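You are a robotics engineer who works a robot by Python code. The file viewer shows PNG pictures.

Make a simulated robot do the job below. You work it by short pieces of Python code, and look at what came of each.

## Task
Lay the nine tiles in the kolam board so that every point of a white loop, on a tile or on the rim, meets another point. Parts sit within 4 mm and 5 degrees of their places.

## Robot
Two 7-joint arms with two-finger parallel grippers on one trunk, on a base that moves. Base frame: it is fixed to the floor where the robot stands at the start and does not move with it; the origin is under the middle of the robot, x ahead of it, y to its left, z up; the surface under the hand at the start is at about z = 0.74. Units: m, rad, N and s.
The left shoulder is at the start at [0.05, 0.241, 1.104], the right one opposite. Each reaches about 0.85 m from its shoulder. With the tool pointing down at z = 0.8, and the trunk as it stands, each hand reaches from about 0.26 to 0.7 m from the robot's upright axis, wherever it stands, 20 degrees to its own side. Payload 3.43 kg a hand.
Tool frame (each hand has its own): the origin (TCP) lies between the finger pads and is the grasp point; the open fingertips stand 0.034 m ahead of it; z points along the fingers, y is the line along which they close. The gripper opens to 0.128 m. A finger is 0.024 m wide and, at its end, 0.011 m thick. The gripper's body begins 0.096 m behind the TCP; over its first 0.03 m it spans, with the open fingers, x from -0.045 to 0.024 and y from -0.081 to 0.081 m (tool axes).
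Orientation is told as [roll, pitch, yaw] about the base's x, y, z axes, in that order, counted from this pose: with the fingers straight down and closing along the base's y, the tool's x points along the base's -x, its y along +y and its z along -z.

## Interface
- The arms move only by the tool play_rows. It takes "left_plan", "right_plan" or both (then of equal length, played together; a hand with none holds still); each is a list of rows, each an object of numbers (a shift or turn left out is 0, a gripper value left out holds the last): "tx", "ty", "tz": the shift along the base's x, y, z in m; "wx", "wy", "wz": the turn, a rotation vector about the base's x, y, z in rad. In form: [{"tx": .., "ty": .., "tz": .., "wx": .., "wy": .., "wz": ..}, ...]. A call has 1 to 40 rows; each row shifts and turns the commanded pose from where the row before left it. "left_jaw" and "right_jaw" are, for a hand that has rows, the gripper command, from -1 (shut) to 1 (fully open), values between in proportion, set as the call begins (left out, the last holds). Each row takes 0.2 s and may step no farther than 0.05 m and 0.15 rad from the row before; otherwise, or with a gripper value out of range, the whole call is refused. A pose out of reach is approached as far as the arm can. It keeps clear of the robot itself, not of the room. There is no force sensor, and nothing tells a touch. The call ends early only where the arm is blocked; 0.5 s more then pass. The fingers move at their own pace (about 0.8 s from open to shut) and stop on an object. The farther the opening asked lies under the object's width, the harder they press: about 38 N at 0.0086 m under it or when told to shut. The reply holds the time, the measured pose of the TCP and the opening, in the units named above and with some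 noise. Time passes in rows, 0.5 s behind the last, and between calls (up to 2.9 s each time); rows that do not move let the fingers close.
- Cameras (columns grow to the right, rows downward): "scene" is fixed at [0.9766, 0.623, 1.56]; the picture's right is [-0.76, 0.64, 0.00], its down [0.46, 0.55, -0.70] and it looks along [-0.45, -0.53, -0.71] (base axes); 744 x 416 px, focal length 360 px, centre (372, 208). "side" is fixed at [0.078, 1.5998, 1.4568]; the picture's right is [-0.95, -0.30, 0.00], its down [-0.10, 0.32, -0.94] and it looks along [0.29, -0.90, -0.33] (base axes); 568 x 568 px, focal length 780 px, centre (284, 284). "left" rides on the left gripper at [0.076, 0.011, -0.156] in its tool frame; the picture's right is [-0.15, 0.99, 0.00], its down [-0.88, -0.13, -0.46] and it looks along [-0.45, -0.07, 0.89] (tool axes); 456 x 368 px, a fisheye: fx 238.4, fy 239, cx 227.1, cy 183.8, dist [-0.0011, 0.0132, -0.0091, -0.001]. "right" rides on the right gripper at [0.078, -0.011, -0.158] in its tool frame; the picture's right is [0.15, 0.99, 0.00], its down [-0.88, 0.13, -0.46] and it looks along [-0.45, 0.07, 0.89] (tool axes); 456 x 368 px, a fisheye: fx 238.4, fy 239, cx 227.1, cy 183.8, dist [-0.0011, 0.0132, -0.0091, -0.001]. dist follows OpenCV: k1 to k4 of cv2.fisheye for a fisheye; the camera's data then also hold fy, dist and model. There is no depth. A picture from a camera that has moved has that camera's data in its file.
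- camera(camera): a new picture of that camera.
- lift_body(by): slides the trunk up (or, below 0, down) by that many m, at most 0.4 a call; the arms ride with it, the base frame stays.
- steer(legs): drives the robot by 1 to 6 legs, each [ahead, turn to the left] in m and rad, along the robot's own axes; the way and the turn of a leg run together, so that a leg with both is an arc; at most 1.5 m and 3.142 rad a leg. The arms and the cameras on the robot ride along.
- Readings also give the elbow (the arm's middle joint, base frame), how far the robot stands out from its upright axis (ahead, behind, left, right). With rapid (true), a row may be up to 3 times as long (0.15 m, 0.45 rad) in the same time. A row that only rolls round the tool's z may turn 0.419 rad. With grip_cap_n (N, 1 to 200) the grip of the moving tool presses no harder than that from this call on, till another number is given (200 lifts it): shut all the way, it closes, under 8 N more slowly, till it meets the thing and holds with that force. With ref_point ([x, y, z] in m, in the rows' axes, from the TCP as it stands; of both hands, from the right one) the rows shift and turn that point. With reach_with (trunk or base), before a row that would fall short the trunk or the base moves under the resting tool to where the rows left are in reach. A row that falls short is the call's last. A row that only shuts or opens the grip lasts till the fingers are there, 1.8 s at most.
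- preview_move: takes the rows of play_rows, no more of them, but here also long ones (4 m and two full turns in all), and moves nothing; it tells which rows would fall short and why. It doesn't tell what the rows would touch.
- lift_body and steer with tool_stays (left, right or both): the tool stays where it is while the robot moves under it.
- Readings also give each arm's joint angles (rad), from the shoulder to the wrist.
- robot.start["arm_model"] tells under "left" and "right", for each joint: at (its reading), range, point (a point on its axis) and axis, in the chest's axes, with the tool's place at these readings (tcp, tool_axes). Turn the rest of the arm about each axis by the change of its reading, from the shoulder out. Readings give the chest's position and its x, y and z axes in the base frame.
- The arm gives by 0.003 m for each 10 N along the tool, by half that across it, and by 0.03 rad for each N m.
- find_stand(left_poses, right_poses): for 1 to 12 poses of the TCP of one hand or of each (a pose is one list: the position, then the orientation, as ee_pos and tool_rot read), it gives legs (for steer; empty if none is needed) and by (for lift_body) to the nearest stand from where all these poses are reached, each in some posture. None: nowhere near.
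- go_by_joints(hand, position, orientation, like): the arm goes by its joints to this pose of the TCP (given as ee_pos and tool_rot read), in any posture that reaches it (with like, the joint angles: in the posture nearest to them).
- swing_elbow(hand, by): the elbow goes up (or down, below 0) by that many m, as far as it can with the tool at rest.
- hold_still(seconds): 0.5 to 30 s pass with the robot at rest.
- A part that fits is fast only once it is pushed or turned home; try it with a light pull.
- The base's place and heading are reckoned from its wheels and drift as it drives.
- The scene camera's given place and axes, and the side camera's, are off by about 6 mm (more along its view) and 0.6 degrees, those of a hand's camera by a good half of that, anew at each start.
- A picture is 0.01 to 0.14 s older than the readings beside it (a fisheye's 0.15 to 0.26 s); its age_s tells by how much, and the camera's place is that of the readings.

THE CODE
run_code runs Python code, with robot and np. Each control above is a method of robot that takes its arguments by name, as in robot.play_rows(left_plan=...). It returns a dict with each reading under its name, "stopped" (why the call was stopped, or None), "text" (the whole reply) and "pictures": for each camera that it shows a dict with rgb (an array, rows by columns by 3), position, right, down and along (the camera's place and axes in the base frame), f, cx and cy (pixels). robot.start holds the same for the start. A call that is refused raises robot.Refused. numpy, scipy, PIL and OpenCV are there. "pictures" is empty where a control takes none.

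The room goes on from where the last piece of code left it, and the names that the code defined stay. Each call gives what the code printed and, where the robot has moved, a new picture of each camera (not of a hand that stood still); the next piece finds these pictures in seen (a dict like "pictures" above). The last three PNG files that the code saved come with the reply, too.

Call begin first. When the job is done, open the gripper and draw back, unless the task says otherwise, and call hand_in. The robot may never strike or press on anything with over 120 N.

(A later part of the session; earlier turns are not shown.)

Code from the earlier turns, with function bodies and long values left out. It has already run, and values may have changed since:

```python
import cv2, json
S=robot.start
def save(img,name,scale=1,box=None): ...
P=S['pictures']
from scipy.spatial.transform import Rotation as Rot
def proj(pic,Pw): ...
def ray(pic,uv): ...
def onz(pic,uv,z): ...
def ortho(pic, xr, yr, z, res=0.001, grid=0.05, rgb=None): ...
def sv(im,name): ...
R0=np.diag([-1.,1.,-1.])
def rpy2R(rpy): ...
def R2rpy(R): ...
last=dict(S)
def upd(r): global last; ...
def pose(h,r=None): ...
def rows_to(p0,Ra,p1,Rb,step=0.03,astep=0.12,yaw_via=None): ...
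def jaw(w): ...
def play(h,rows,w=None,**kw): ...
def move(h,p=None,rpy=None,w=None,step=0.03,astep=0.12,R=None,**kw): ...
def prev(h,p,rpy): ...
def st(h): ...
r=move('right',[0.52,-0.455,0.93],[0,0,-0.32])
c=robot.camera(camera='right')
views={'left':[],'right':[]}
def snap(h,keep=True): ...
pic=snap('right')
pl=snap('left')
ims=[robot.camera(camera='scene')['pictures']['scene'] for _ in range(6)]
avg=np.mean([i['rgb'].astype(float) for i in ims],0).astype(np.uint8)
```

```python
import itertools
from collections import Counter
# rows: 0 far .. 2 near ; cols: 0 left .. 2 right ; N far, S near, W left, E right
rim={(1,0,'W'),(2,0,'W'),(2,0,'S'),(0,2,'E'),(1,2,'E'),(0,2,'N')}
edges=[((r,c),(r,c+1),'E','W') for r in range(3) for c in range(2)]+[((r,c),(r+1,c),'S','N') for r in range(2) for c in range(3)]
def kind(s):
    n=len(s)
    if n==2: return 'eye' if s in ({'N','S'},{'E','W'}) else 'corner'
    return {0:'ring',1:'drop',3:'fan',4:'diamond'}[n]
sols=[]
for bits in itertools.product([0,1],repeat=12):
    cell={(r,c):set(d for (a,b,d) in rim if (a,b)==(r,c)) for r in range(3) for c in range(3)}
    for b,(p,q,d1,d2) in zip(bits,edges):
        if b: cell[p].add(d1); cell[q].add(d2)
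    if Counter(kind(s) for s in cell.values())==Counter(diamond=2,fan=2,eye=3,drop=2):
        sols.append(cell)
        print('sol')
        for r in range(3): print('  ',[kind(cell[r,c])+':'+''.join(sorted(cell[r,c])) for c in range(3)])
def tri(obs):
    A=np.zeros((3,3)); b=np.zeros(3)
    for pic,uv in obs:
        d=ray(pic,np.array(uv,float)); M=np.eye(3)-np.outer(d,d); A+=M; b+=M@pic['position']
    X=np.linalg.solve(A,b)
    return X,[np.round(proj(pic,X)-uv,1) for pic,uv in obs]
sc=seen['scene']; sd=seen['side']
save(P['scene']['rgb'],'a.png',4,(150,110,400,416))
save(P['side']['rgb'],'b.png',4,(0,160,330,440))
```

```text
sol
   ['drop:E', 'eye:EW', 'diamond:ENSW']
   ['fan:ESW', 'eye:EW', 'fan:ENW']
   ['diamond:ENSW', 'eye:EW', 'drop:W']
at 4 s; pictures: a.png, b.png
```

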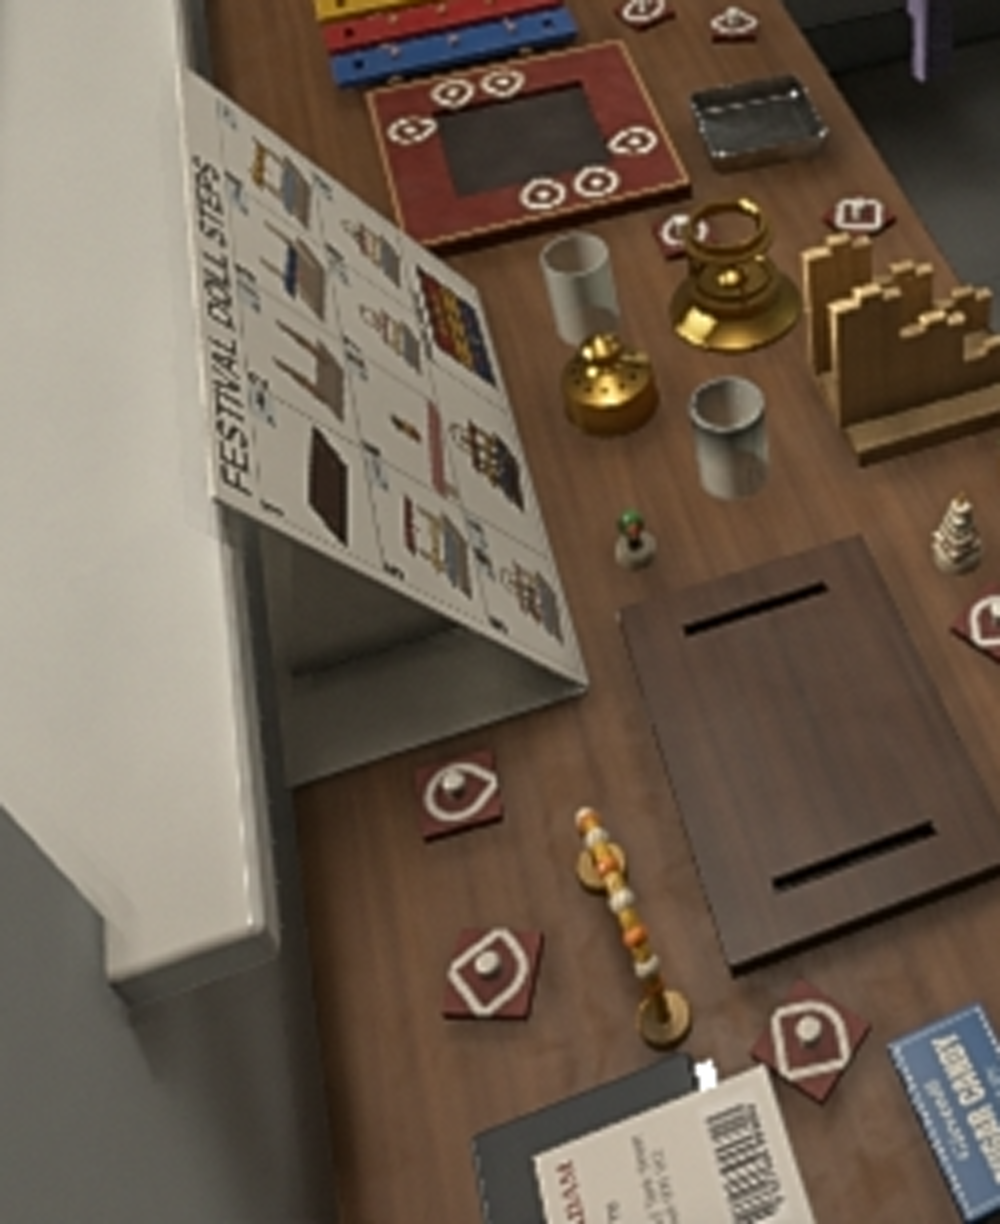

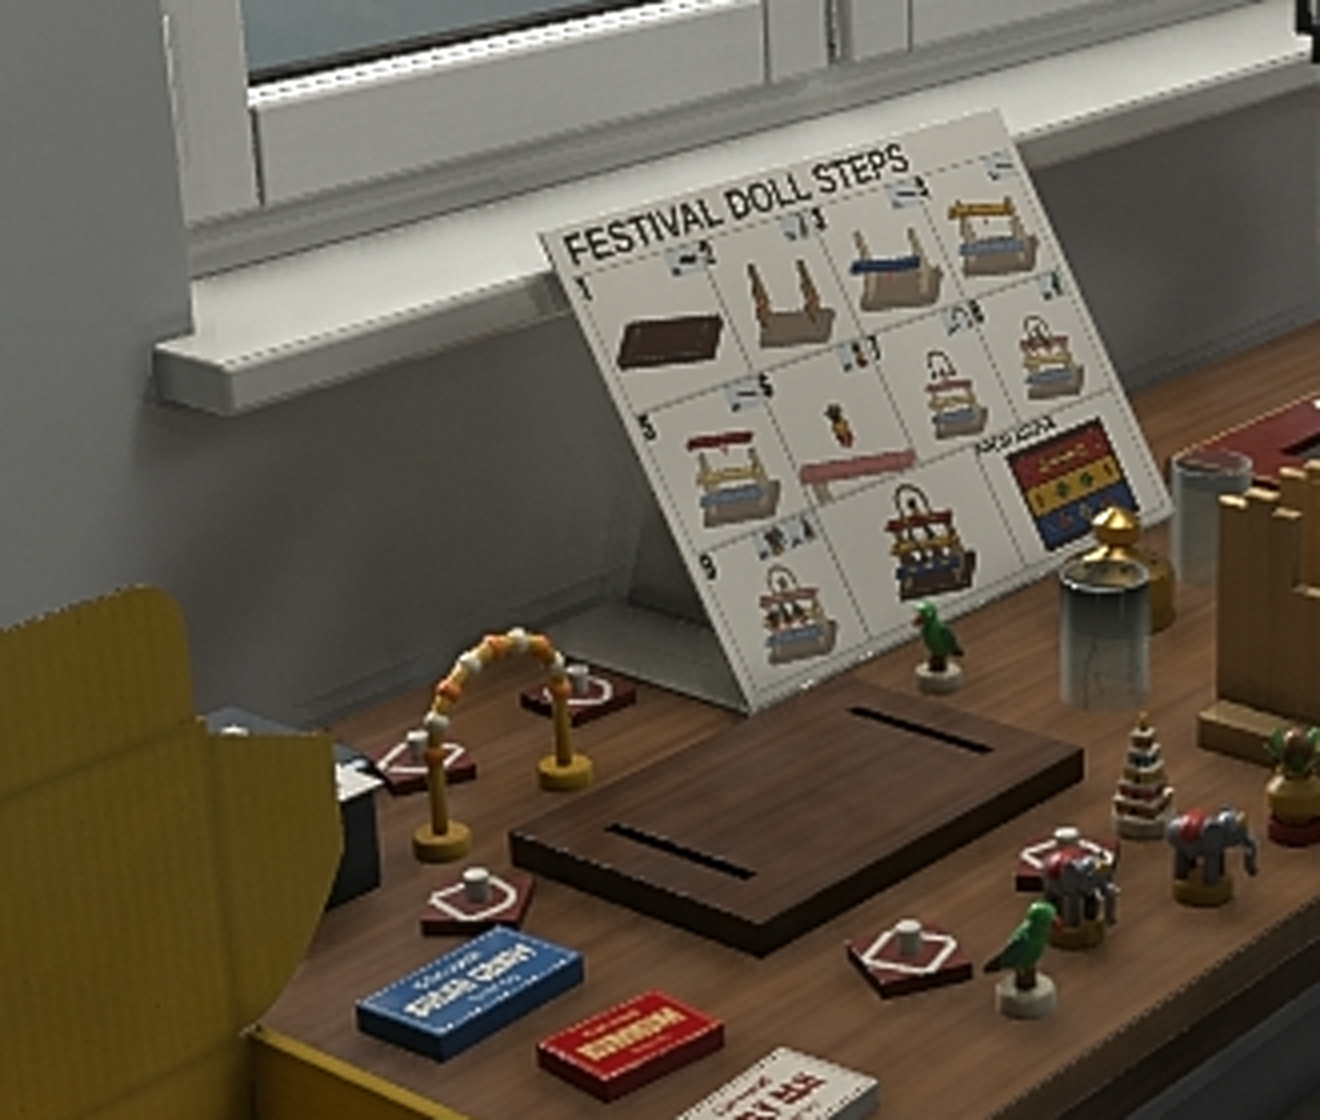

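```python
sc=P['scene']; sd=P['side']
def A_(u,v): return (150+(u+.5)/4-.5,110+(v+.5)/4-.5)
def B_(u,v): return ((u+.5)/4-.5,160+(v+.5)/4-.5)
pts={'card TL':(A_(215,497),B_(538,233)),'card TR':(A_(185,65),B_(997,109)),'card BL':(A_(586,688),B_(750,712)),'card BR':(A_(480,290),B_(1172,513)),
'sill corner':(A_(266,928),B_(232,375)),'sill wall':(A_(108,976),B_(155,345)),'arch top':(A_(603,865),B_(497,640)),'knob T9':(A_(488,962),B_(420,735)),'knob T8':(A_(453,779),B_(578,668)),'knob T7':(A_(809,1028),B_(476,873)),
'glass':(A_(728,403),B_(1104,572)),'box corner':(A_(688,1053),B_(378,770)),'board corner':(A_(733,963),B_(511,832)),'tower':(A_(962,493),B_(1143,713))}
for k,(a,b) in pts.items():
    X,e=tri([(sc,a),(sd,b)]); print(k,np.round(X,3),e)
```

```text
card TL [0.934 0.043 1.003] [array([-0. ,  0.2]), array([ 0.2, -0.2])]
card TR [ 0.796 -0.351  1.004] [array([-0. ,  0.7]), array([ 0.4, -0.6])]
card BL [0.791 0.091 0.742] [array([-0. ,  0.2]), array([ 0.2, -0.2])]
card BR [ 0.654 -0.298  0.748] [array([-0.1,  1. ]), array([ 0.8, -1. ])]
sill corner [1.007 0.252 0.971] [array([ 0.4, -1.2]), array([-0.9,  0.4])]
sill wall [1.064 0.235 0.978] [array([ 0.4, -0.9]), array([-0.6,  0.2])]
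arch top [0.862 0.251 0.838] [array([ 0.3, -1.1]), array([-1. ,  0.5])]
knob T9 [0.931 0.221 0.763] [array([ 0.2, -0.7]), array([-0.6,  0.3])]
knob T8 [0.892 0.107 0.763] [array([ 0.1, -0.1]), array([-0.1,  0. ])]
knob T7 [0.816 0.366 0.764] [array([ 0.1, -0.7]), array([-0.6,  0.3])]
glass [0.605 0.002 0.818] [array([-0. ,  0.5]), array([ 0.4, -0.4])]
box corner [0.878 0.348 0.804] [array([ 0.2, -1. ]), array([-0.9,  0.4])]
board corner [0.827 0.309 0.76 ] [array([ 0.1, -0.2]), array([-0.2,  0.1])]
tower [0.528 0.168 0.809] [array([-0.1,  0.8]), array([ 0.7, -0.7])]
at 4 s; pictures: none, as the robot has not moved
```

```python
move('left',[0.42,0.25,1.0],[0,0,0.0]); st('left')
tg=[([0.50,-0.44,0.86],[0,0,-0.32]),([0.46,-0.42,0.88],[0,0,-0.9]),([0.50,-0.46,0.87],[0,0,-1.6]),([0.50,-0.46,0.89],[0,0,-2.4]),([0.48,-0.44,0.87],[0,0,-3.1])]
for p,o in tg:
    t=prev('right',p,o)
    if 'every row' not in t: print(p,o,t); continue
    move('right',p,o); robot.hold_still(seconds=0.5) and None
    upd(robot.hold_still(seconds=0.5)); st('right'); snap('right')
def sheet(pics,name,sc=1.5,cols=3):
    ims=[cv2.resize(np.ascontiguousarray(p['rgb']),None,fx=sc,fy=sc,interpolation=cv2.INTER_CUBIC) for p in pics]
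    while len(ims)%cols: ims.append(np.zeros_like(ims[0]))
    sv(np.vstack([np.hstack(ims[i:i+cols]) for i in range(0,len(ims),cols)]),name)
sheet(views['right'],'a.png',1.2)
```

```text
left [0.4205, 0.2515, 1.0001] [0.007, 0.001, 0.001] w 0.1281 q [1.792, 0.934, -1.422, 1.873, -1.344, 1.845, -2.161] elb [0.2469, 0.4801, 1.1553] base [-0.0012, -0.0026, 0.004] chest [-0.0001, -0.0005, 1.1047]
right [0.4999, -0.4405, 0.8621] [0.003, -0.002, -0.325] w 0.1282 q [-0.929, 2.262, 0.487, 1.403, -1.038, 1.133, -2.634] elb [0.2209, -0.4754, 1.2152] base [-0.0012, -0.0026, 0.004] chest [-0.0002, -0.0005, 1.1047]
right [0.4603, -0.4199, 0.8786] [-0.003, 0.002, -0.898] w 0.1282 q [-0.724, 2.231, 0.354, 1.625, -1.061, 1.119, -1.958] elb [0.1927, -0.4832, 1.2384] base [-0.0012, -0.0026, 0.004] chest [0.0, -0.0007, 1.1038]
right [0.4997, -0.4598, 0.872] [0.002, -0.003, -1.601] w 0.1282 q [-0.85, 2.325, 0.323, 1.365, -0.899, 1.094, -1.468] elb [0.2264, -0.4635, 1.2315] base [-0.0012, -0.0026, 0.004] chest [0.0, -0.0007, 1.1038]
right [0.4998, -0.4592, 0.8903] [0.002, 0.008, -2.398] w 0.1282 q [-0.784, 2.381, 0.225, 1.361, -0.789, 1.087, -0.728] elb [0.2231, -0.4532, 1.2483] base [-0.0012, -0.0026, 0.004] chest [-0.0002, 0.0, 1.103]
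right [0.4805, -0.4409, 0.8687] [-0.004, -0.004, -3.1] w 0.1282 q [-0.764, 2.36, 0.216, 1.494, -0.855, 1.021, 0.07] elb [0.2175, -0.4563, 1.2489] base [-0.0012, -0.0026, 0.004] chest [0.0004, 0.0004, 1.1053]
at 19 s; pictures: scene, right, left, side, a.png
```

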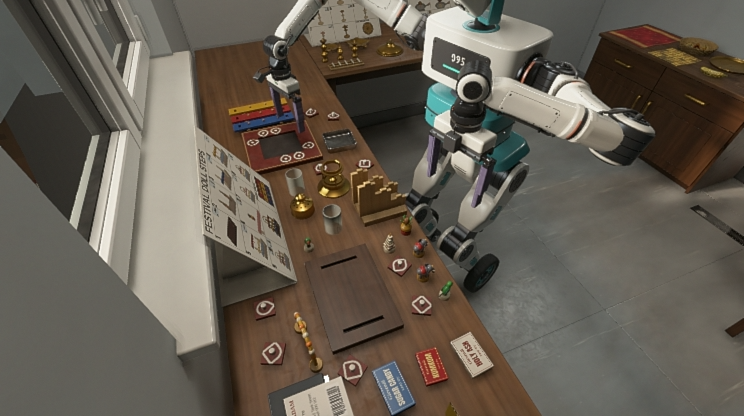

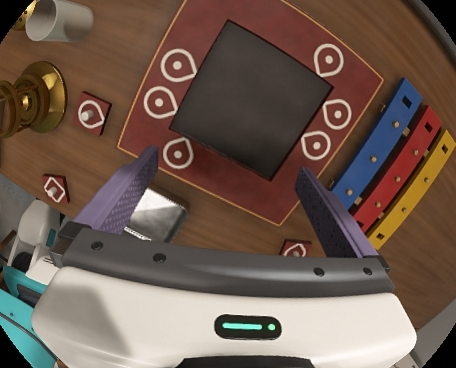

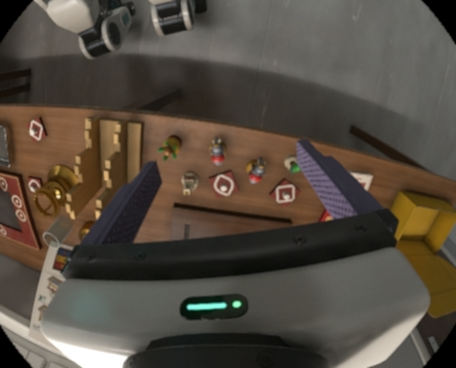

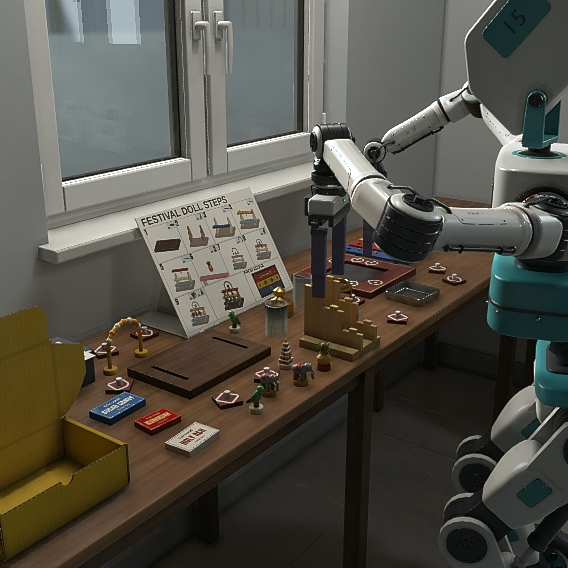

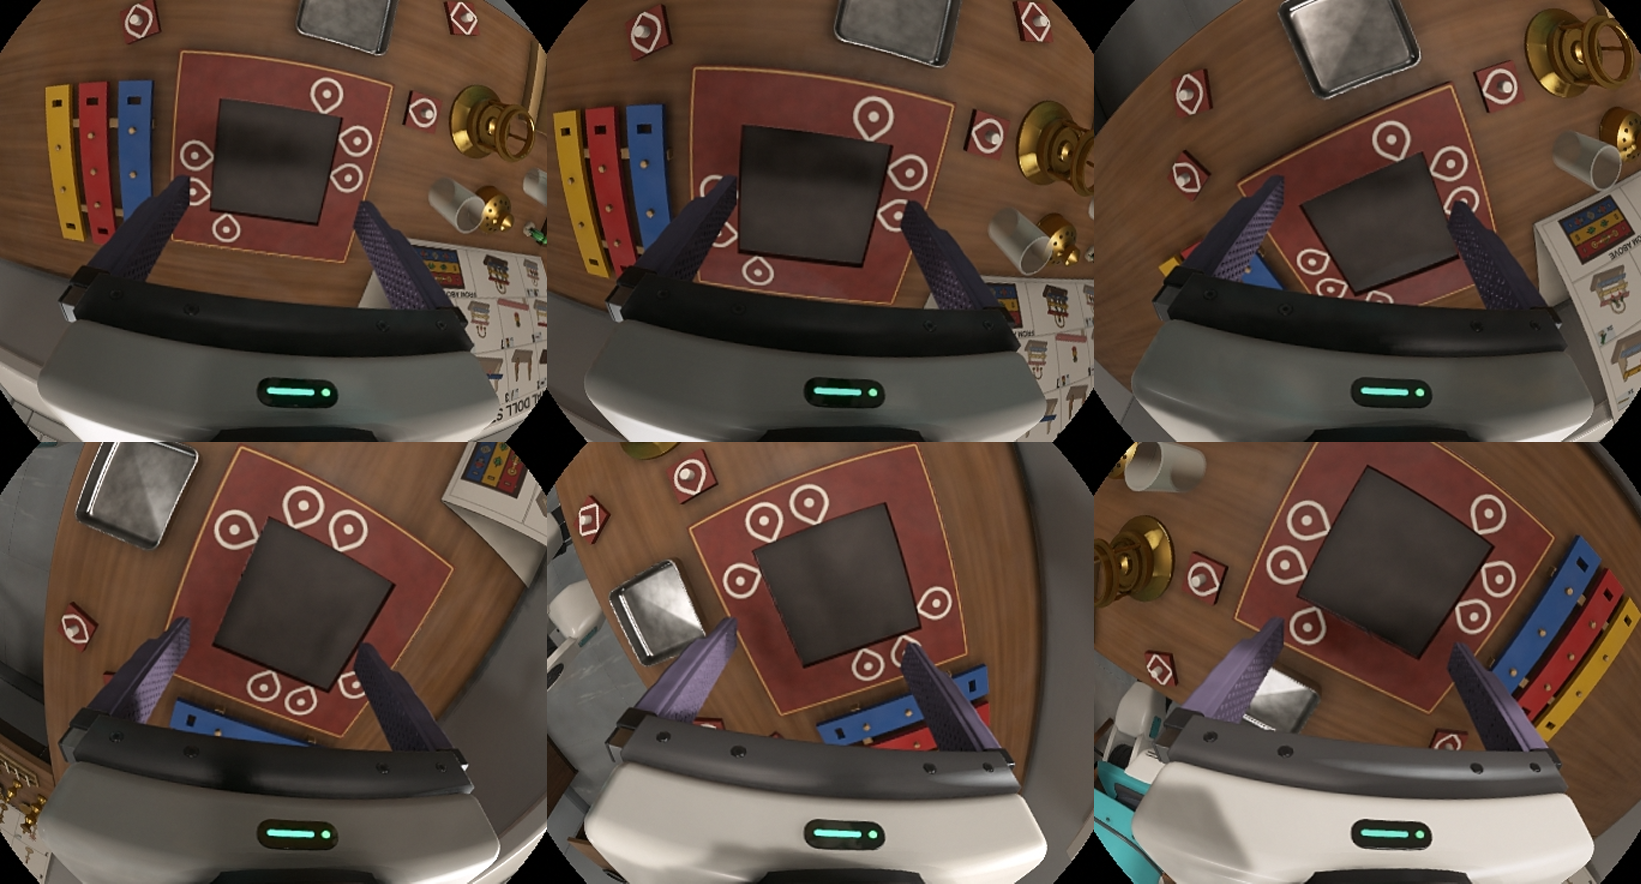

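```python
tg=[([0.52,-0.45,0.83],[0,0,-3.1]),([0.52,-0.46,0.85],[0.25,0,-2.2]),([0.53,-0.45,0.83],[0,-0.3,-1.4]),([0.54,-0.44,0.84],[-0.2,-0.2,-0.6]),([0.53,-0.43,0.83],[0,0,-0.32])]
for p,o in tg:
    t=prev('right',p,o)
    if 'every row' not in t: print(p,o,t); continue
    move('right',p,o)
    upd(robot.hold_still(seconds=0.5)); st('right'); snap('right')
sheet(views['right'][6:],'a.png',1.2)
# nominal mount
for v in views['right']:
    Rc=np.stack([v['right'],v['down'],v['along']],1)
    print(np.round(v['tR'].T@(v['position']-v['tp']),4),np.round(Rot.from_matrix(v['tR'].T@Rc).as_rotvec(),4))
```

```text
right [0.5203, -0.4503, 0.8294] [0.002, 0.0, -3.101] w 0.1282 q [-1.004, 2.416, 0.316, 1.265, -0.794, 1.004, -0.014] elb [0.2604, -0.4421, 1.2141] base [-0.0012, -0.0026, 0.004] chest [0.0004, 0.0004, 1.1053]
right [0.5193, -0.4593, 0.8515] [0.248, 0.001, -2.201] w 0.1282 q [-0.803, 2.339, 0.248, 1.566, -1.19, 0.808, -0.576] elb [0.2223, -0.4611, 1.2403] base [-0.0012, -0.0026, 0.004] chest [0.0004, 0.0004, 1.1053]
right [0.5301, -0.4494, 0.8292] [-0.001, -0.301, -1.396] w 0.1282 q [-1.031, 2.447, 0.443, 1.408, -1.283, 1.033, -1.286] elb [0.2683, -0.4297, 1.2134] base [-0.0012, -0.0026, 0.004] chest [0.0004, 0.0004, 1.1053]
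right [0.5392, -0.4389, 0.839] [-0.197, -0.201, -0.601] w 0.1282 q [-1.052, 2.436, 0.52, 1.372, -1.286, 1.089, -2.08] elb [0.2698, -0.4336, 1.2109] base [-0.0012, -0.0026, 0.004] chest [0.0004, 0.0004, 1.1053]
right [0.53, -0.4303, 0.8303] [-0.003, -0.006, -0.319] w 0.1282 q [-1.136, 2.306, 0.665, 1.258, -1.087, 1.145, -2.639] elb [0.2515, -0.4613, 1.1808] base [-0.0012, -0.0026, 0.004] chest [0.0004, 0.0004, 1.1053]
[ 0.0773 -0.0117 -0.1585] [-0.3908 -0.3372  1.3954]
[ 0.0782 -0.0099 -0.157 ] [-0.3894 -0.3364  1.3974]
[ 0.0775 -0.0136 -0.1576] [-0.392  -0.3336  1.3952]
[ 0.0774 -0.0132 -0.1572] [-0.3904 -0.336   1.3948]
[ 0.0749 -0.0116 -0.1575] [-0.3897 -0.3379  1.3942]
[ 0.0758 -0.0113 -0.1586] [-0.391  -0.3378  1.3959]
[ 0.0758 -0.011  -0.1576] [-0.3881 -0.3379  1.3971]
[ 0.0778 -0.0125 -0.1579] [-0.3891 -0.3348  1.3956]
[ 0.0771 -0.0129 -0.1579] [-0.3882 -0.3367  1.3945]
[ 0.0774 -0.0132 -0.1588] [-0.388  -0.3365  1.3966]
[ 0.0773 -0.0126 -0.1584] [-0.3886 -0.3353  1.3965]
at 29 s; pictures: scene, right, side, a.png
```

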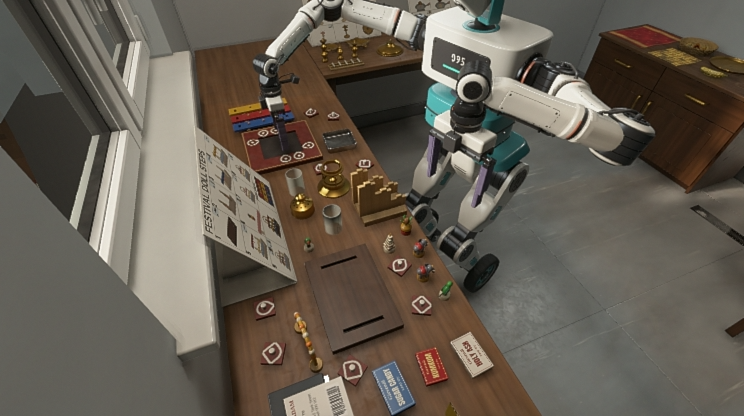

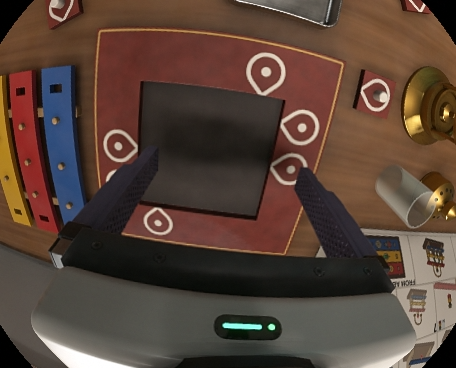

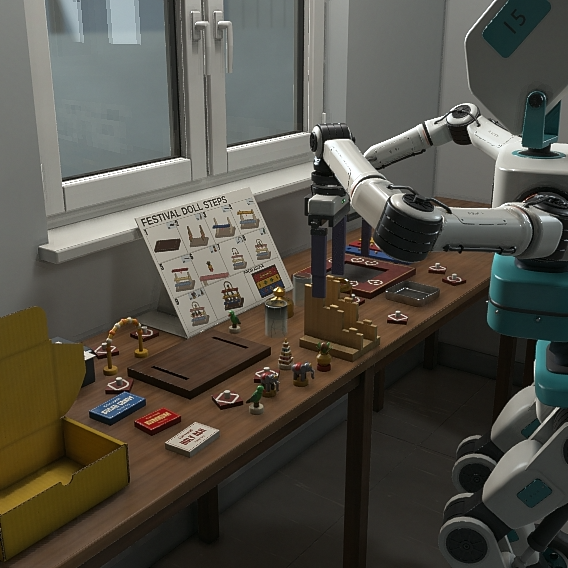

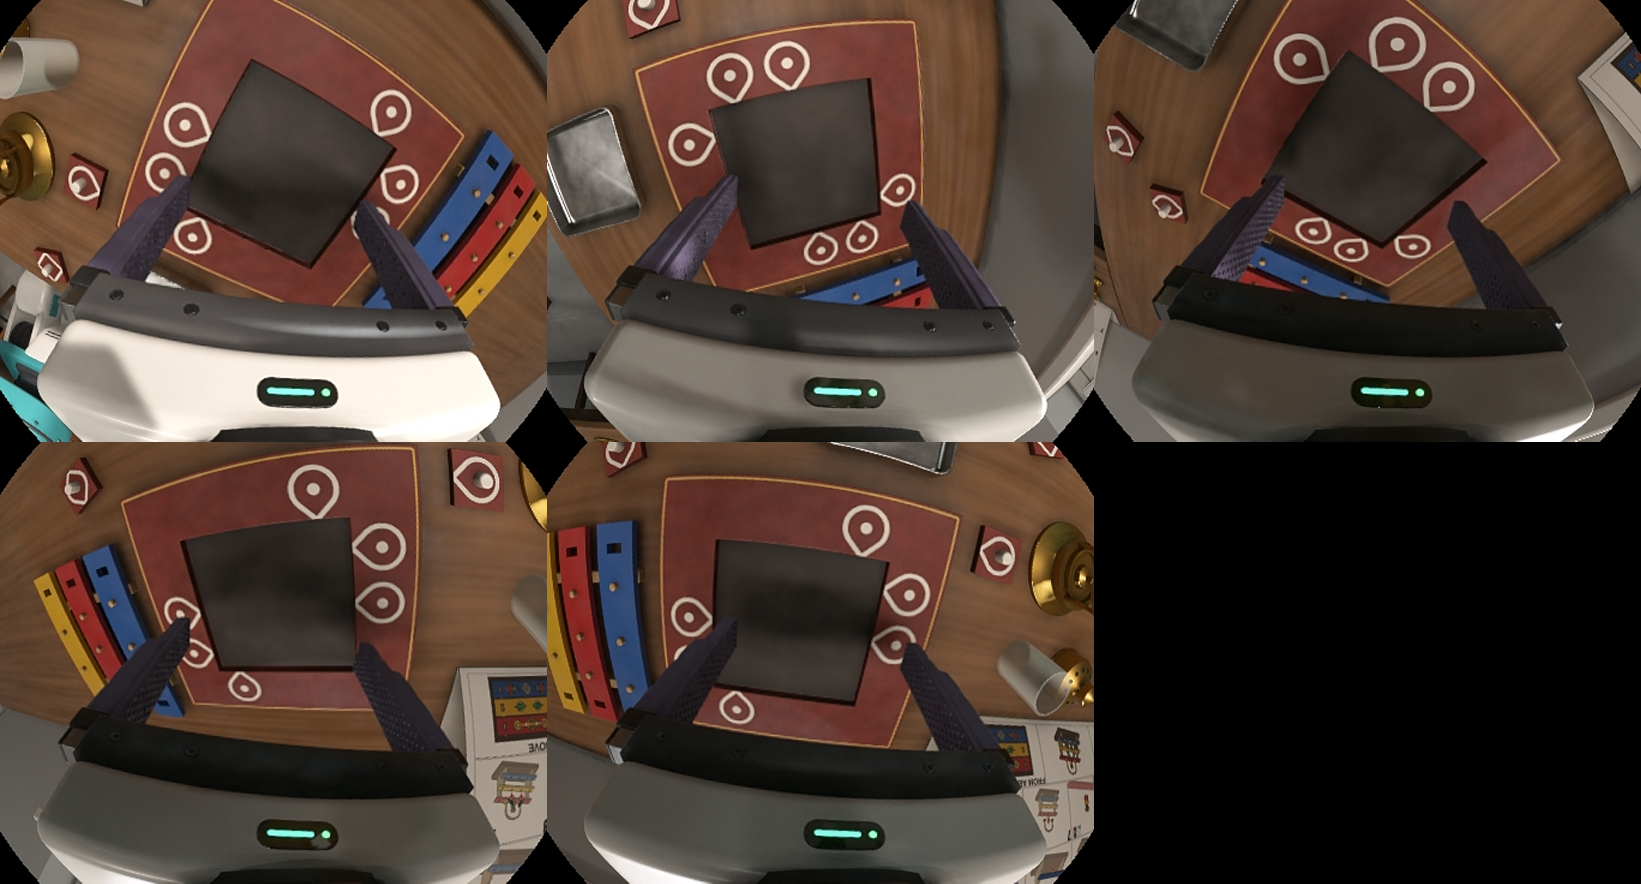

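```python
from scipy.optimize import least_squares
from scipy import ndimage as ndi
def lin(rgb): return (rgb.astype(np.float32)/255)**2.2
def patch(pic,c,z,half,res=0.0002,img=None):
    g=np.arange(-half,half+1e-9,res); X,Y=np.meshgrid(c[0]+g,c[1]+g,indexing='ij')
    uv=proj(pic,np.stack([X,Y,np.full_like(X,z)],-1)).astype(np.float32)
    im=cv2.remap(img if img is not None else pic['rgb'].astype(np.float32),uv[...,0],uv[...,1],cv2.INTER_LINEAR)
    return im,X,Y
def find_dot(pic,c,z,search=0.008,r=0.0045):
    im,X,Y=patch(pic,c,z,search+0.012)
    w=im[...,1:].mean(-1)
    s=ndi.gaussian_filter(w,0.003/0.0002)-ndi.gaussian_filter(w,0.006/0.0002)
    s[np.hypot(X-c[0],Y-c[1])>search]=-1e9
    i=np.unravel_index(np.argmax(s),s.shape); cc=np.array([X[i],Y[i]])
    for _ in range(5):
        d=np.hypot(X-cc[0],Y-cc[1])
        fg=np.median(w[d<0.002]); ring=(d>0.0075)&(d<0.0105); bg=np.median(w[ring])
        a=np.clip((w-bg)/(fg-bg+1e-6),0,1); a=np.clip((a-0.2)/0.6,0,1)*(d<0.0085)
        if a.sum()<1: return None
        cc=np.array([(a*X).sum(),(a*Y).sum()])/a.sum()
    rad=np.sqrt(a.sum()/np.pi)*0.0002
    red=im[ring]; ok=np.mean(red[:,0]>1.35*red[:,2])
    if fg-bg<60 or not(0.0035<rad<0.0062) or ok<0.93: return None
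    return proj(pic,np.array([cc[0],cc[1],z])),rad
v0=views['right'][0]
dots0=np.array([onz(v0,np.array(uv)/3,0.757) for uv in [(817,235),(893,352),(870,444),(487,389),(482,481),(565,573)]])
print(np.round(dots0,4))
obs=[]
for i,v in enumerate(views['right']):
    o=[]
    for j,d in enumerate(dots0):
        f=find_dot(v,d[:2],0.757)
        if f is not None: obs.append((i,j,f[0])); o.append((j,round(f[1]*1000,1)))
    print(i,o)
def cam_corr(v,par,mode):
    Rc=np.stack([v['right'],v['down'],v['along']],1); pc=v['position']
    if mode=='B':
        Rc=v['tR']@Rot.from_rotvec([-0.3896,-0.3364,1.3958]).as_matrix(); pc=v['tp']+v['tR']@np.array([0.078,-0.011,-0.158])
    U,_,Vt=np.linalg.svd(Rc); Rc=U@Vt
    q=dict(v); q['position']=pc+Rc@par[:3]; Rn=Rc@Rot.from_rotvec(par[3:6]).as_matrix()
    q['right'],q['down'],q['along']=Rn.T
    return q
for mode in 'AB':
    def res(x):
        cams=[cam_corr(v,x[:6],mode) for v in views['right']]; D=x[6:].reshape(-1,3)
        return np.concatenate([proj(cams[i],D[j])-uv for i,j,uv in obs]+[x[:3]/0.004*0.3,x[3:6]/0.007*0.3])
    s=least_squares(res,np.r_[np.zeros(6),dots0.ravel()],x_scale=0.001)
    print(mode,'rms',np.sqrt(np.mean(s.fun[:-6]**2)),np.round(s.x[:6],4)); print(np.round(s.x[6:].reshape(-1,3),4))
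    e=s.fun[:-6].reshape(-1,2)
    for i in range(len(views['right'])): print('  ',i,np.round(np.mean([e[k] for k,o in enumerate(obs) if o[0]==i],0),2))
```

```text
[[ 0.4616 -0.3849  0.757 ]
 [ 0.5213 -0.3549  0.757 ]
 [ 0.5663 -0.3703  0.757 ]
 [ 0.5066 -0.5507  0.757 ]
 [ 0.5526 -0.5661  0.757 ]
 [ 0.6115 -0.5361  0.757 ]]
0 [(0, np.float32(4.8)), (1, np.float32(4.8)), (2, np.float32(4.7)), (3, np.float32(4.7)), (5, np.float32(4.8))]
1 [(0, np.float32(4.8)), (1, np.float32(4.7)), (5, np.float32(4.7))]
2 [(0, np.float32(4.7)), (1, np.float32(4.7)), (3, np.float32(4.8)), (4, np.float32(4.7))]
3 [(0, np.float32(4.8)), (1, np.float32(4.8)), (2, np.float32(4.7)), (3, np.float32(4.7)), (4, np.float32(4.7))]
4 []
5 []
6 []
7 [(0, np.float32(4.8)), (1, np.float32(4.7)), (2, np.float32(4.7)), (3, np.float32(4.7)), (4, np.float32(4.7)), (5, np.float32(4.8))]
8 [(0, np.float32(4.8)), (1, np.float32(4.7)), (2, np.float32(4.7)), (3, np.float32(4.8)), (4, np.float32(4.8)), (5, np.float32(4.7))]
9 [(0, np.float32(4.7)), (1, np.float32(4.7)), (2, np.float32(4.7)), (4, np.float32(4.8)), (5, np.float32(4.8))]
10 [(0, np.float32(4.7)), (1, np.float32(4.7)), (2, np.float32(4.6)), (3, np.float32(4.8)), (5, np.float32(4.7))]
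A rms 0.5010283309906707 [-0.0035  0.0021 -0.0108  0.0132  0.0124  0.0024]
[[ 0.4526 -0.3809  0.7635]
 [ 0.5137 -0.3504  0.7631]
 [ 0.5602 -0.3657  0.7613]
 [ 0.499  -0.5506  0.7588]
 [ 0.5447 -0.5655  0.7587]
 [ 0.6063 -0.5346  0.7592]]
   0 [ 0.65 -0.7 ]
   1 [-1.07  0.34]
   2 [-0.07  0.24]
   3 [ 0.04 -0.17]
numpy/_core/fromnumeric.py:3860: RuntimeWarning: Mean of empty slice.
  return _methods._mean(a, axis=axis, dtype=dtype,
numpy/_core/_methods.py:144: RuntimeWarning: invalid value encountered in scalar divide
  ret = ret.dtype.type(ret / rcount)
   4 nan
   5 nan
   6 nan
   7 [-0.21  0.34]
   8 [ 0.4  -0.45]
   9 [-0.43  0.51]
   10 [0.25 0.07]
B rms 0.3911560211560959 [-0.0065 -0.0014 -0.007   0.0055  0.0164  0.0023]
[[ 0.4528 -0.3822  0.7585]
 [ 0.5137 -0.3515  0.7589]
 [ 0.5598 -0.3665  0.7583]
 [ 0.4991 -0.5504  0.7563]
 [ 0.5449 -0.5651  0.7567]
 [ 0.6065 -0.5354  0.7559]]
   0 [ 0.73 -0.41]
   1 [ 0.24 -0.07]
   2 [-0.24  0.2 ]
   3 [-0.07  0.13]
   4 nan
   5 nan
   6 nan
   7 [-0.09  0.1 ]
   8 [ 0.31 -0.5 ]
   9 [-0.6   0.34]
   10 [-0.23  0.28]
at 29 s; pictures: none, as the robot has not moved
```

```python
par=s.x[:6].copy(); D=s.x[6:].reshape(-1,3).copy()
obs=[]
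for i,v in enumerate(views['right']):
    o=[]; vc=cam_corr(v,par,'B')
    for j,d in enumerate(D):
        f=find_dot(vc,d[:2],0.757,search=0.009)
        if f is not None: obs.append((i,j,f[0])); o.append(j)
    print(i,o)
fit={}
for mode in 'AB':
    def res(x):
        cams=[cam_corr(v,x[:6],mode) for v in views['right']]; D=x[6:].reshape(-1,3)
        return np.concatenate([proj(cams[i],D[j])-uv for i,j,uv in obs]+[x[:3]/0.004*0.3,x[3:6]/0.007*0.3])
    s=least_squares(res,np.r_[np.zeros(6),dots0.ravel()],x_scale=0.001); fit[mode]=s
    print(mode,'rms',np.sqrt(np.mean(s.fun[:-6]**2)),np.round(s.x[:6],4)); print(np.round(s.x[6:].reshape(-1,3),4))
    e=s.fun[:-6].reshape(-1,2)
    for i in range(len(views['right'])): print('  ',i,np.round(np.mean([e[k] for k,o in enumerate(obs) if o[0]==i],0),2))
```

```text
0 [0, 1, 2, 3, 5]
1 [0, 1, 5]
2 [0, 1, 3, 4]
3 [0, 1, 2, 3, 4]
4 [0, 1, 2, 3, 5]
5 [0, 1, 2, 3, 4, 5]
6 [0, 1, 2, 4, 5]
7 [0, 1, 2, 3, 4, 5]
8 [0, 1, 2, 3, 4, 5]
9 [0, 1, 2, 4, 5]
10 [0, 1, 2, 3, 5]
A rms 0.6018997877663679 [-0.0034 -0.0013 -0.0089  0.0052  0.0104 -0.0057]
[[ 0.4517 -0.3822  0.76  ]
 [ 0.5125 -0.3512  0.7599]
 [ 0.5585 -0.3663  0.7596]
 [ 0.4989 -0.5509  0.7578]
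 [ 0.5444 -0.5655  0.7582]
 [ 0.6058 -0.5347  0.7584]]
   0 [ 0.96 -1.26]
   1 [-1.23  0.02]
   2 [-0.32  0.26]
   3 [0.27 0.46]
   4 [ 0.08 -0.3 ]
   5 [-0.38 -0.08]
   6 [-0.47 -0.58]
   7 [-0.06  1.24]
   8 [ 0.48 -0.17]
   9 [-0.02  0.34]
   10 [ 0.15 -0.14]
B rms 0.42328828917328853 [-0.0057 -0.0032 -0.0057 -0.001   0.0141  0.0019]
[[ 0.4535 -0.3824  0.7579]
 [ 0.5142 -0.352   0.7582]
 [ 0.5597 -0.367   0.7585]
 [ 0.4994 -0.5499  0.757 ]
 [ 0.5448 -0.5648  0.7575]
 [ 0.606  -0.5346  0.7572]]
   0 [ 0.81 -0.78]
   1 [ 0.19 -0.05]
   2 [-0.13  0.17]
   3 [ 0.16 -0.12]
   4 [0.09 0.63]
   5 [-0.08  0.25]
   6 [-0.06 -0.31]
   7 [-0.08 -0.11]
   8 [ 0.31 -0.47]
   9 [-0.67  0.4 ]
   10 [-0.46  0.46]
at 29 s; pictures: none, as the robot has not moved
```

```python
CAL={'right':fit['B'].x[:6].copy()}
def cam_of(v,h='right'): return cam_corr(v,CAL[h],'B')
# board frame: x far (N), y left (W), z up, origin at pocket centre on rim top
def bdots(p=0.048,o=0.096): return np.array([[-o,p,0],[-p,o,0],[0,o,0],[0,-o,0],[p,-o,0],[o,-p,0]])
def Rz(a): return Rot.from_euler('z',a).as_matrix()
def to_frame(cam,t,R):
    q=dict(cam); q['position']=R.T@(cam['position']-t)
    for k in ('right','down','along'): q[k]=R.T@cam[k]
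    return q
def perturb(cam,d):
    q=dict(cam); q['position']=cam['position']+d[:3]; Rr=Rot.from_rotvec(d[3:6]).as_matrix()
    for k in ('right','down','along'): q[k]=Rr@cam[k]
    return q
B0=np.array([0.5296,-0.4585,0.7577]); BY=-0.3185
cams=[to_frame(cam_of(v),B0,Rz(BY)) for v in views['right']]
def res(x):
    D=bdots(0.048,x[0]); d=x[1:].reshape(-1,6); cs=[perturb(c,k) for c,k in zip(cams,d)]
    return np.concatenate([(proj(cs[i],D[j])-uv)/0.1 for i,j,uv in obs]+[(d/np.array([.002]*3+[.004]*3)).ravel()])
s2=least_squares(res,np.r_[0.096,np.zeros(6*len(cams))],x_scale=0.001)
print(s2.x[0],np.sqrt(np.mean(s2.fun[:2*len(obs)]**2))*0.1); print(np.round(s2.x[1:].reshape(-1,6)*1000,1))
cb=[perturb(c,k) for c,k in zip(cams,s2.x[1:].reshape(-1,6))]
ims=[ortho(c,(-0.135,0.135),(-0.135,0.135),0,0.00025,grid=0) for c in cb]
med=np.median(np.array(ims),0).astype(np.uint8)
sv(med,'a.png')
# edge profiles
g=0.135-np.arange(med.shape[0])*0.00025
for nm,prof in (('x',med[:,440:640].astype(float).mean(1)),('y',med[640-20:640+30].astype(float).mean(0))):
    for sgn in (1,-1):
        idx=np.where((g*sgn>0.069)&(g*sgn<0.077))[0]
        print(nm,[(round(g[i]*1000,2),int(prof[i,0])) for i in idx[::2]])
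```

```text
0.09599311268571747 0.05268677667732796
[[-1.5  1.1 -0.  -1.6 -0.5  2.8]
 [-0.3  1.  -0.9 -3.6 -1.7  1.1]
 [ 0.1  0.3 -0.  -3.8  0.2  3.1]
 [ 0.3  0.7 -1.  -3.   0.3  1.6]
 [ 1.6 -1.4 -1.5  0.1  5.9  0.4]
 [ 0.9 -1.5 -0.7  3.9  4.2  1.2]
 [ 1.8 -1.5 -0.8  5.5  5.8  1.4]
 [ 1.2 -0.3 -0.3  0.1  4.7  1.7]
 [ 0.9  1.5 -1.2 -6.4  3.3 -0.2]
 [-0.1  0.6 -0.7 -7.2 -2.   1.4]
 [ 0.3  0.9 -0.3 -7.  -1.8  2.1]]
x [(np.float64(76.75), 107), (np.float64(76.25), 108), (np.float64(75.75), 108), (np.float64(75.25), 107), (np.float64(74.75), 107), (np.float64(74.25), 105), (np.float64(73.75), 102), (np.float64(73.25), 93), (np.float64(72.75), 80), (np.float64(72.25), 64), (np.float64(71.75), 51), (np.float64(71.25), 41), (np.float64(70.75), 34), (np.float64(70.25), 30), (np.float64(69.75), 28), (np.float64(69.25), 28)]
x [(np.float64(-69.25), 44), (np.float64(-69.75), 45), (np.float64(-70.25), 46), (np.float64(-70.75), 48), (np.float64(-71.25), 54), (np.float64(-71.75), 62), (np.float64(-72.25), 71), (np.float64(-72.75), 83), (np.float64(-73.25), 89), (np.float64(-73.75), 91), (np.float64(-74.25), 90), (np.float64(-74.75), 90), (np.float64(-75.25), 90), (np.float64(-75.75), 90), (np.float64(-76.25), 91), (np.float64(-76.75), 91)]
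y [(np.float64(76.75), 105), (np.float64(76.25), 105), (np.float64(75.75), 105), (np.float64(75.25), 105), (np.float64(74.75), 105), (np.float64(74.25), 103), (np.float64(73.75), 99), (np.float64(73.25), 90), (np.float64(72.75), 75), (np.float64(72.25), 60), (np.float64(71.75), 47), (np.float64(71.25), 43), (np.float64(70.75), 44), (np.float64(70.25), 44), (np.float64(69.75), 44), (np.float64(69.25), 44)]
y [(np.float64(-69.25), 25), (np.float64(-69.75), 24), (np.float64(-70.25), 25), (np.float64(-70.75), 29), (np.float64(-71.25), 38), (np.float64(-71.75), 50), (np.float64(-72.25), 64), (np.float64(-72.75), 79), (np.float64(-73.25), 90), (np.float64(-73.75), 97), (np.float64(-74.25), 99), (np.float64(-74.75), 100), (np.float64(-75.25), 99), (np.float64(-75.75), 99), (np.float64(-76.25), 98), (np.float64(-76.75), 98)]
at 29 s; pictures: a.png
```

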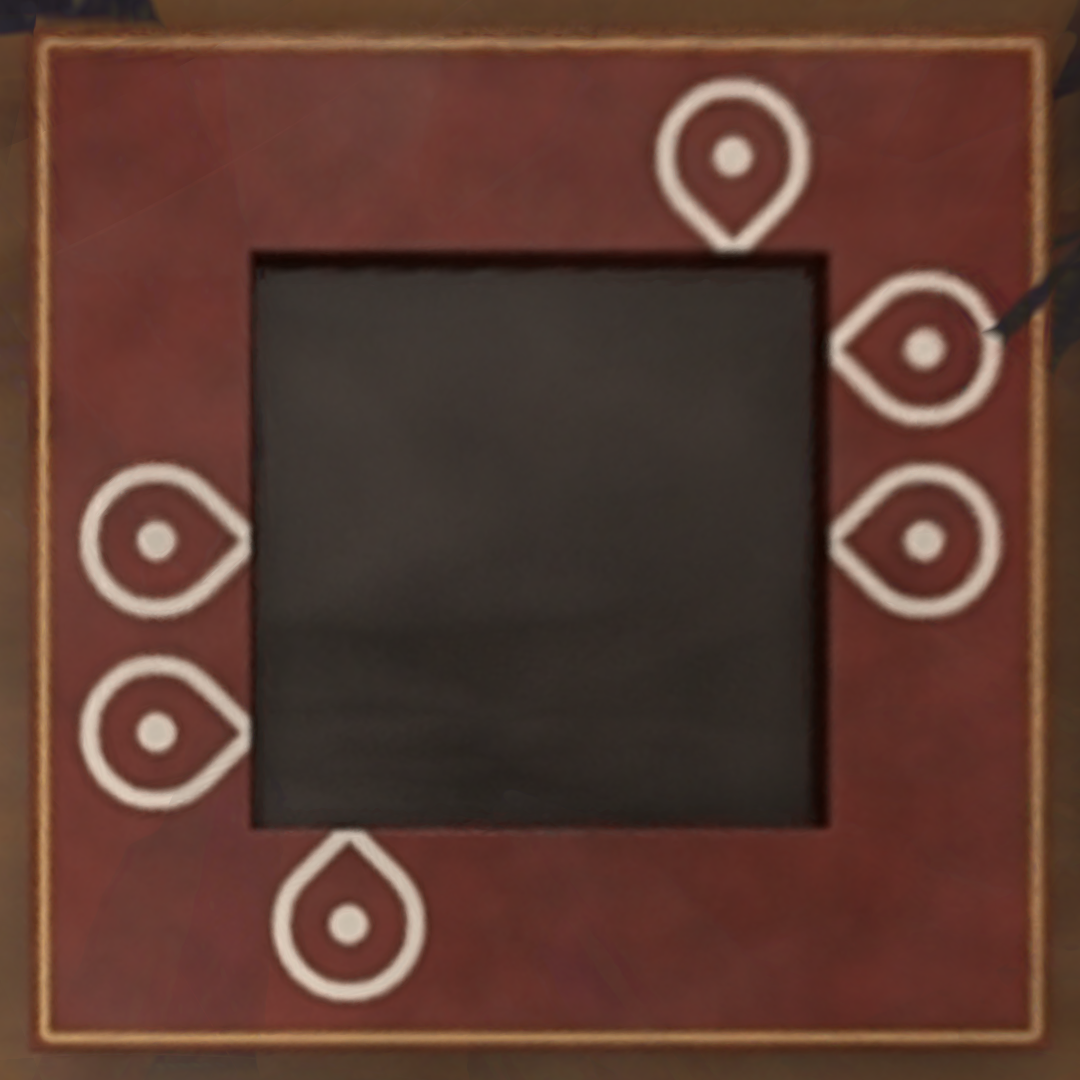

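```python
RL=0.024/np.sqrt(2)
DIRS={'N':0.0,'W':np.pi/2,'S':np.pi,'E':-np.pi/2}
def loop_model(points,step=0.002):
    Ps=[];Ns=[]
    for d,a in DIRS.items():
        if d in points:
            for s in (-1,1):
                n=np.array([np.cos(a+s*np.pi/4),np.sin(a+s*np.pi/4)]); t=np.array([np.cos(a-s*np.pi/4),np.sin(a-s*np.pi/4)])
                for l in np.arange(step/2,RL-0.005,step): Ps.append(RL*n+l*t); Ns.append(n)
        else:
            k=int(round(RL*np.pi/2/step))
            for b in a-np.pi/4+(np.arange(k)+.5)/k*np.pi/2:
                n=np.array([np.cos(b),np.sin(b)]); Ps.append(RL*n); Ns.append(n)
    z=np.zeros((len(Ps),1)); return np.hstack([Ps,z]),np.hstack([Ns,z])
KIND={'diamond':'NSEW','eye':'EW','drop':'E','fan':'ESW'}
def board_model():
    Ps=[];Ns=[]
    for c,d in zip(bdots(),'NEEWWS'):
        p,n=loop_model(d,0.003); Ps.append(p+c); Ns.append(n)
    return np.vstack(Ps),np.vstack(Ns)
BM=board_model()
def sample(img,uv):
    sh=uv.shape[:-1]; u=uv.reshape(-1,2)
    out=np.stack([ndi.map_coordinates(img[...,k],[u[:,1],u[:,0]],order=1,mode='constant',cval=0) for k in range(3)],-1)
    return out.reshape(*sh,3)
def ridges(cam,img,Pw,Nw,search=0.0015,hw=0.0022):
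    ds=0.0002; L=search+hw+0.0025; s=np.arange(-L,L+1e-9,ds)
    uv=proj(cam,Pw[:,None]+s[None,:,None]*Nw[:,None]); im=sample(img,uv); w=im[...,1:].mean(-1)
    box=ndi.uniform_filter1d(w,int(2*hw/ds),axis=1); box[:,np.abs(s)>search]=-1
    c=s[np.argmax(box,1)]; ok=np.zeros(len(Pw),bool); off=np.zeros(len(Pw))
    for i in range(len(Pw)):
        if uv[i].min()<2 or uv[i,:,0].max()>453 or uv[i,:,1].max()>365: continue
        d=s-c[i]; fg=w[i,np.abs(d)<0.0008].mean()
        l=(d<-hw-0.0012)&(d>-hw-0.0024); r=(d>hw+0.0012)&(d<hw+0.0024)
        if not l.any() or not r.any(): continue
        cl=im[i,l].mean(0); cr=im[i,r].mean(0); bl=cl[1:].mean(); br=cr[1:].mean()
        if fg-max(bl,br)<35 or cl[0]<1.2*cl[2] or cr[0]<1.2*cr[2] or abs(bl-br)>0.3*(fg-min(bl,br)): continue
        th=(fg+(bl+br)/2)/2; j=np.argmin(np.abs(d)); a=j
        while a>0 and w[i,a]>th: a-=1
        b=j
        while b<len(s)-1 and w[i,b]>th: b+=1
        if a==j or b==j or w[i,a]>th or w[i,b]>th: continue
        sa=s[a]+ds*(th-w[i,a])/(w[i,a+1]-w[i,a]); sb=s[b]-ds*(th-w[i,b])/(w[i,b-1]-w[i,b])
        if not(0.003<sb-sa<0.0058): continue
        ok[i]=True; off[i]=(sa+sb)/2
    return ok,off
def fit_obj(cams,model,t,R,sig=(1,1,1e-6,1e-6,1e-6,1),searches=(0.005,0.003,0.0015,0.0012),scale_free=False,ret=False):
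    # cams: list of camera dicts in the working frame; sig: prior sigmas (x,y,z,rx,ry,rz) about the start pose
    Pm,Nm=model; t0=np.array(t,float); Rs=R.copy(); x=np.zeros(6); sig=np.array(sig,float)
    imgs=[c['rgb'].astype(np.float32) for c in cams]
    for se in searches:
        Rc=Rot.from_rotvec(x[3:]).as_matrix()@Rs; Pw=Pm@Rc.T+t0+x[:3]; Nw=Nm@Rc.T; data=[]
        for c,img in zip(cams,imgs):
            ok,off=ridges(c,img,Pw,Nw,se)
            Q=Pw[ok]+off[ok,None]*Nw[ok]; d=Q-c['position']; d/=np.linalg.norm(d,axis=1,keepdims=True)
            data.append((c['position'],d,Pm[ok],Nm[ok]))
        n=sum(len(k[1]) for k in data)
        if n<8: return None
        def res(y):
            Rc=Rot.from_rotvec(y[3:]).as_matrix()@Rs; tt=t0+y[:3]; out=[]
            for o,d,pm,nm in data:
                oo=Rc.T@(o-tt); dd=d@Rc; q=oo+dd*((pm[:,2]-oo[2])/dd[:,2])[:,None]
                out.append(((q-pm)*nm).sum(1)/0.0002)
            return np.concatenate(out+[y/sig])
        s=least_squares(res,x,loss='soft_l1',x_scale=[.001]*3+[.01]*3); x=s.x
    Rc=Rot.from_rotvec(x[3:]).as_matrix()@Rs
    e=s.fun[:-6]*0.2
    return dict(t=t0+x[:3],R=Rc,n=n,N=len(Pm)*len(cams),rms=float(np.sqrt(np.mean(e**2))),yaw=float(np.arctan2(Rc[1,0],Rc[0,0])))
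def find_tile(cam,kindname,c,z,rng=0.015,ang=None):
    Pm,Nm=loop_model(KIND[kindname]); im,X,Y=patch(cam,c,z,rng+0.036,0.0005)
    w=im[...,1:].mean(-1)-0.5*im[...,0]; w=ndi.gaussian_filter(w,2)-ndi.gaussian_filter(w,8)
    per={'diamond':np.pi/2,'eye':np.pi}.get(kindname,2*np.pi)
    angs=np.arange(-per/2,per/2,0.05) if ang is None else ang+np.arange(-0.3,0.31,0.05)
    best=(-1e9,); h=54
    for a in angs:
        K=np.zeros((2*h+1,2*h+1),np.float32); q=np.round((Pm@Rz(a).T)[:,:2]/0.0005).astype(int)+h; K[q[:,0],q[:,1]]=1
        sc=cv2.filter2D(w,-1,K); sc[np.hypot(X-c[0],Y-c[1])>rng]=-1e9
        i=np.unravel_index(np.argmax(sc),sc.shape)
        if sc[i]>best[0]: best=(sc[i],X[i],Y[i],a)
    return np.array([best[1],best[2],z]),best[3],best[0]/len(Pm)
def show(f): return None if f is None else 't=%s yaw=%.2fdeg tilt=%s n=%d/%d rms=%.2fmm'%(np.round(f['t']*1000,2),np.degrees(f['yaw']),np.round(np.degrees(f['R'][:2,2]),2),f['n'],f['N'],f['rms'])
# test on the board, and measure tiles in board-refined views
for c in cb[:3]: print(show(fit_obj([c],BM,[0,0,0],np.eye(3),sig=(.003,.003,.003,.01,.01,.01))))
for nm,k,c in (('T2','drop',(0.483,-0.253)),('T4','eye',(0.308,-0.585)),('T3','eye',(0.25,-0.503)),('T1','diamond',(0.352,-0.172))):
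    cB=Rz(BY).T@(np.array([c[0],c[1],0.748])-B0)
    use=[q for q in cb if np.all((proj(q,cB)>15)&(proj(q,cB)<[440,225]))]
    if not use: continue
    t,a,sc_=find_tile(use[0],k,cB[:2],cB[2])
    f=fit_obj(use,loop_model(KIND[k]),t,Rz(a),sig=(1,1,1,1e-6,1e-6,1))
    print(nm,len(use),show(f))
    if nm=='T2': fT2=f; useT2=use
ims=[ortho(to_frame(c,fT2['t'],fT2['R']),(-0.04,0.04),(-0.04,0.04),0,0.0002,grid=0) for c in useT2]
while len(ims)%4: ims.append(ims[0]*0)
sv(np.vstack([np.hstack(ims[i:i+4]) for i in range(0,len(ims),4)]),'a.png')
```

```text
t=[ 0.02 -0.06 -0.23] yaw=0.01deg tilt=[-0.02 -0.16] n=195/210 rms=0.12mm
t=[ 0.02 -0.16  0.1 ] yaw=0.05deg tilt=[ 0.06 -0.19] n=155/210 rms=0.12mm
t=[ 0.07 -0.14 -0.06] yaw=0.01deg tilt=[-0.23 -0.21] n=174/210 rms=0.16mm
T2 8 t=[-104.9   181.54   -9.2 ] yaw=0.53deg tilt=[ 0. -0.] n=356/408 rms=0.31mm
T4 5 t=[-164.99 -190.99  -10.37] yaw=-70.60deg tilt=[ 0. -0.] n=167/250 rms=0.21mm
T3 3 t=[-245.3  -128.75  -10.15] yaw=70.37deg tilt=[-0. -0.] n=124/150 rms=0.23mm
T1 4 t=[-253.11  214.66   -8.13] yaw=22.67deg tilt=[-0.  0.] n=148/192 rms=0.28mm
at 29 s; pictures: a.png
```

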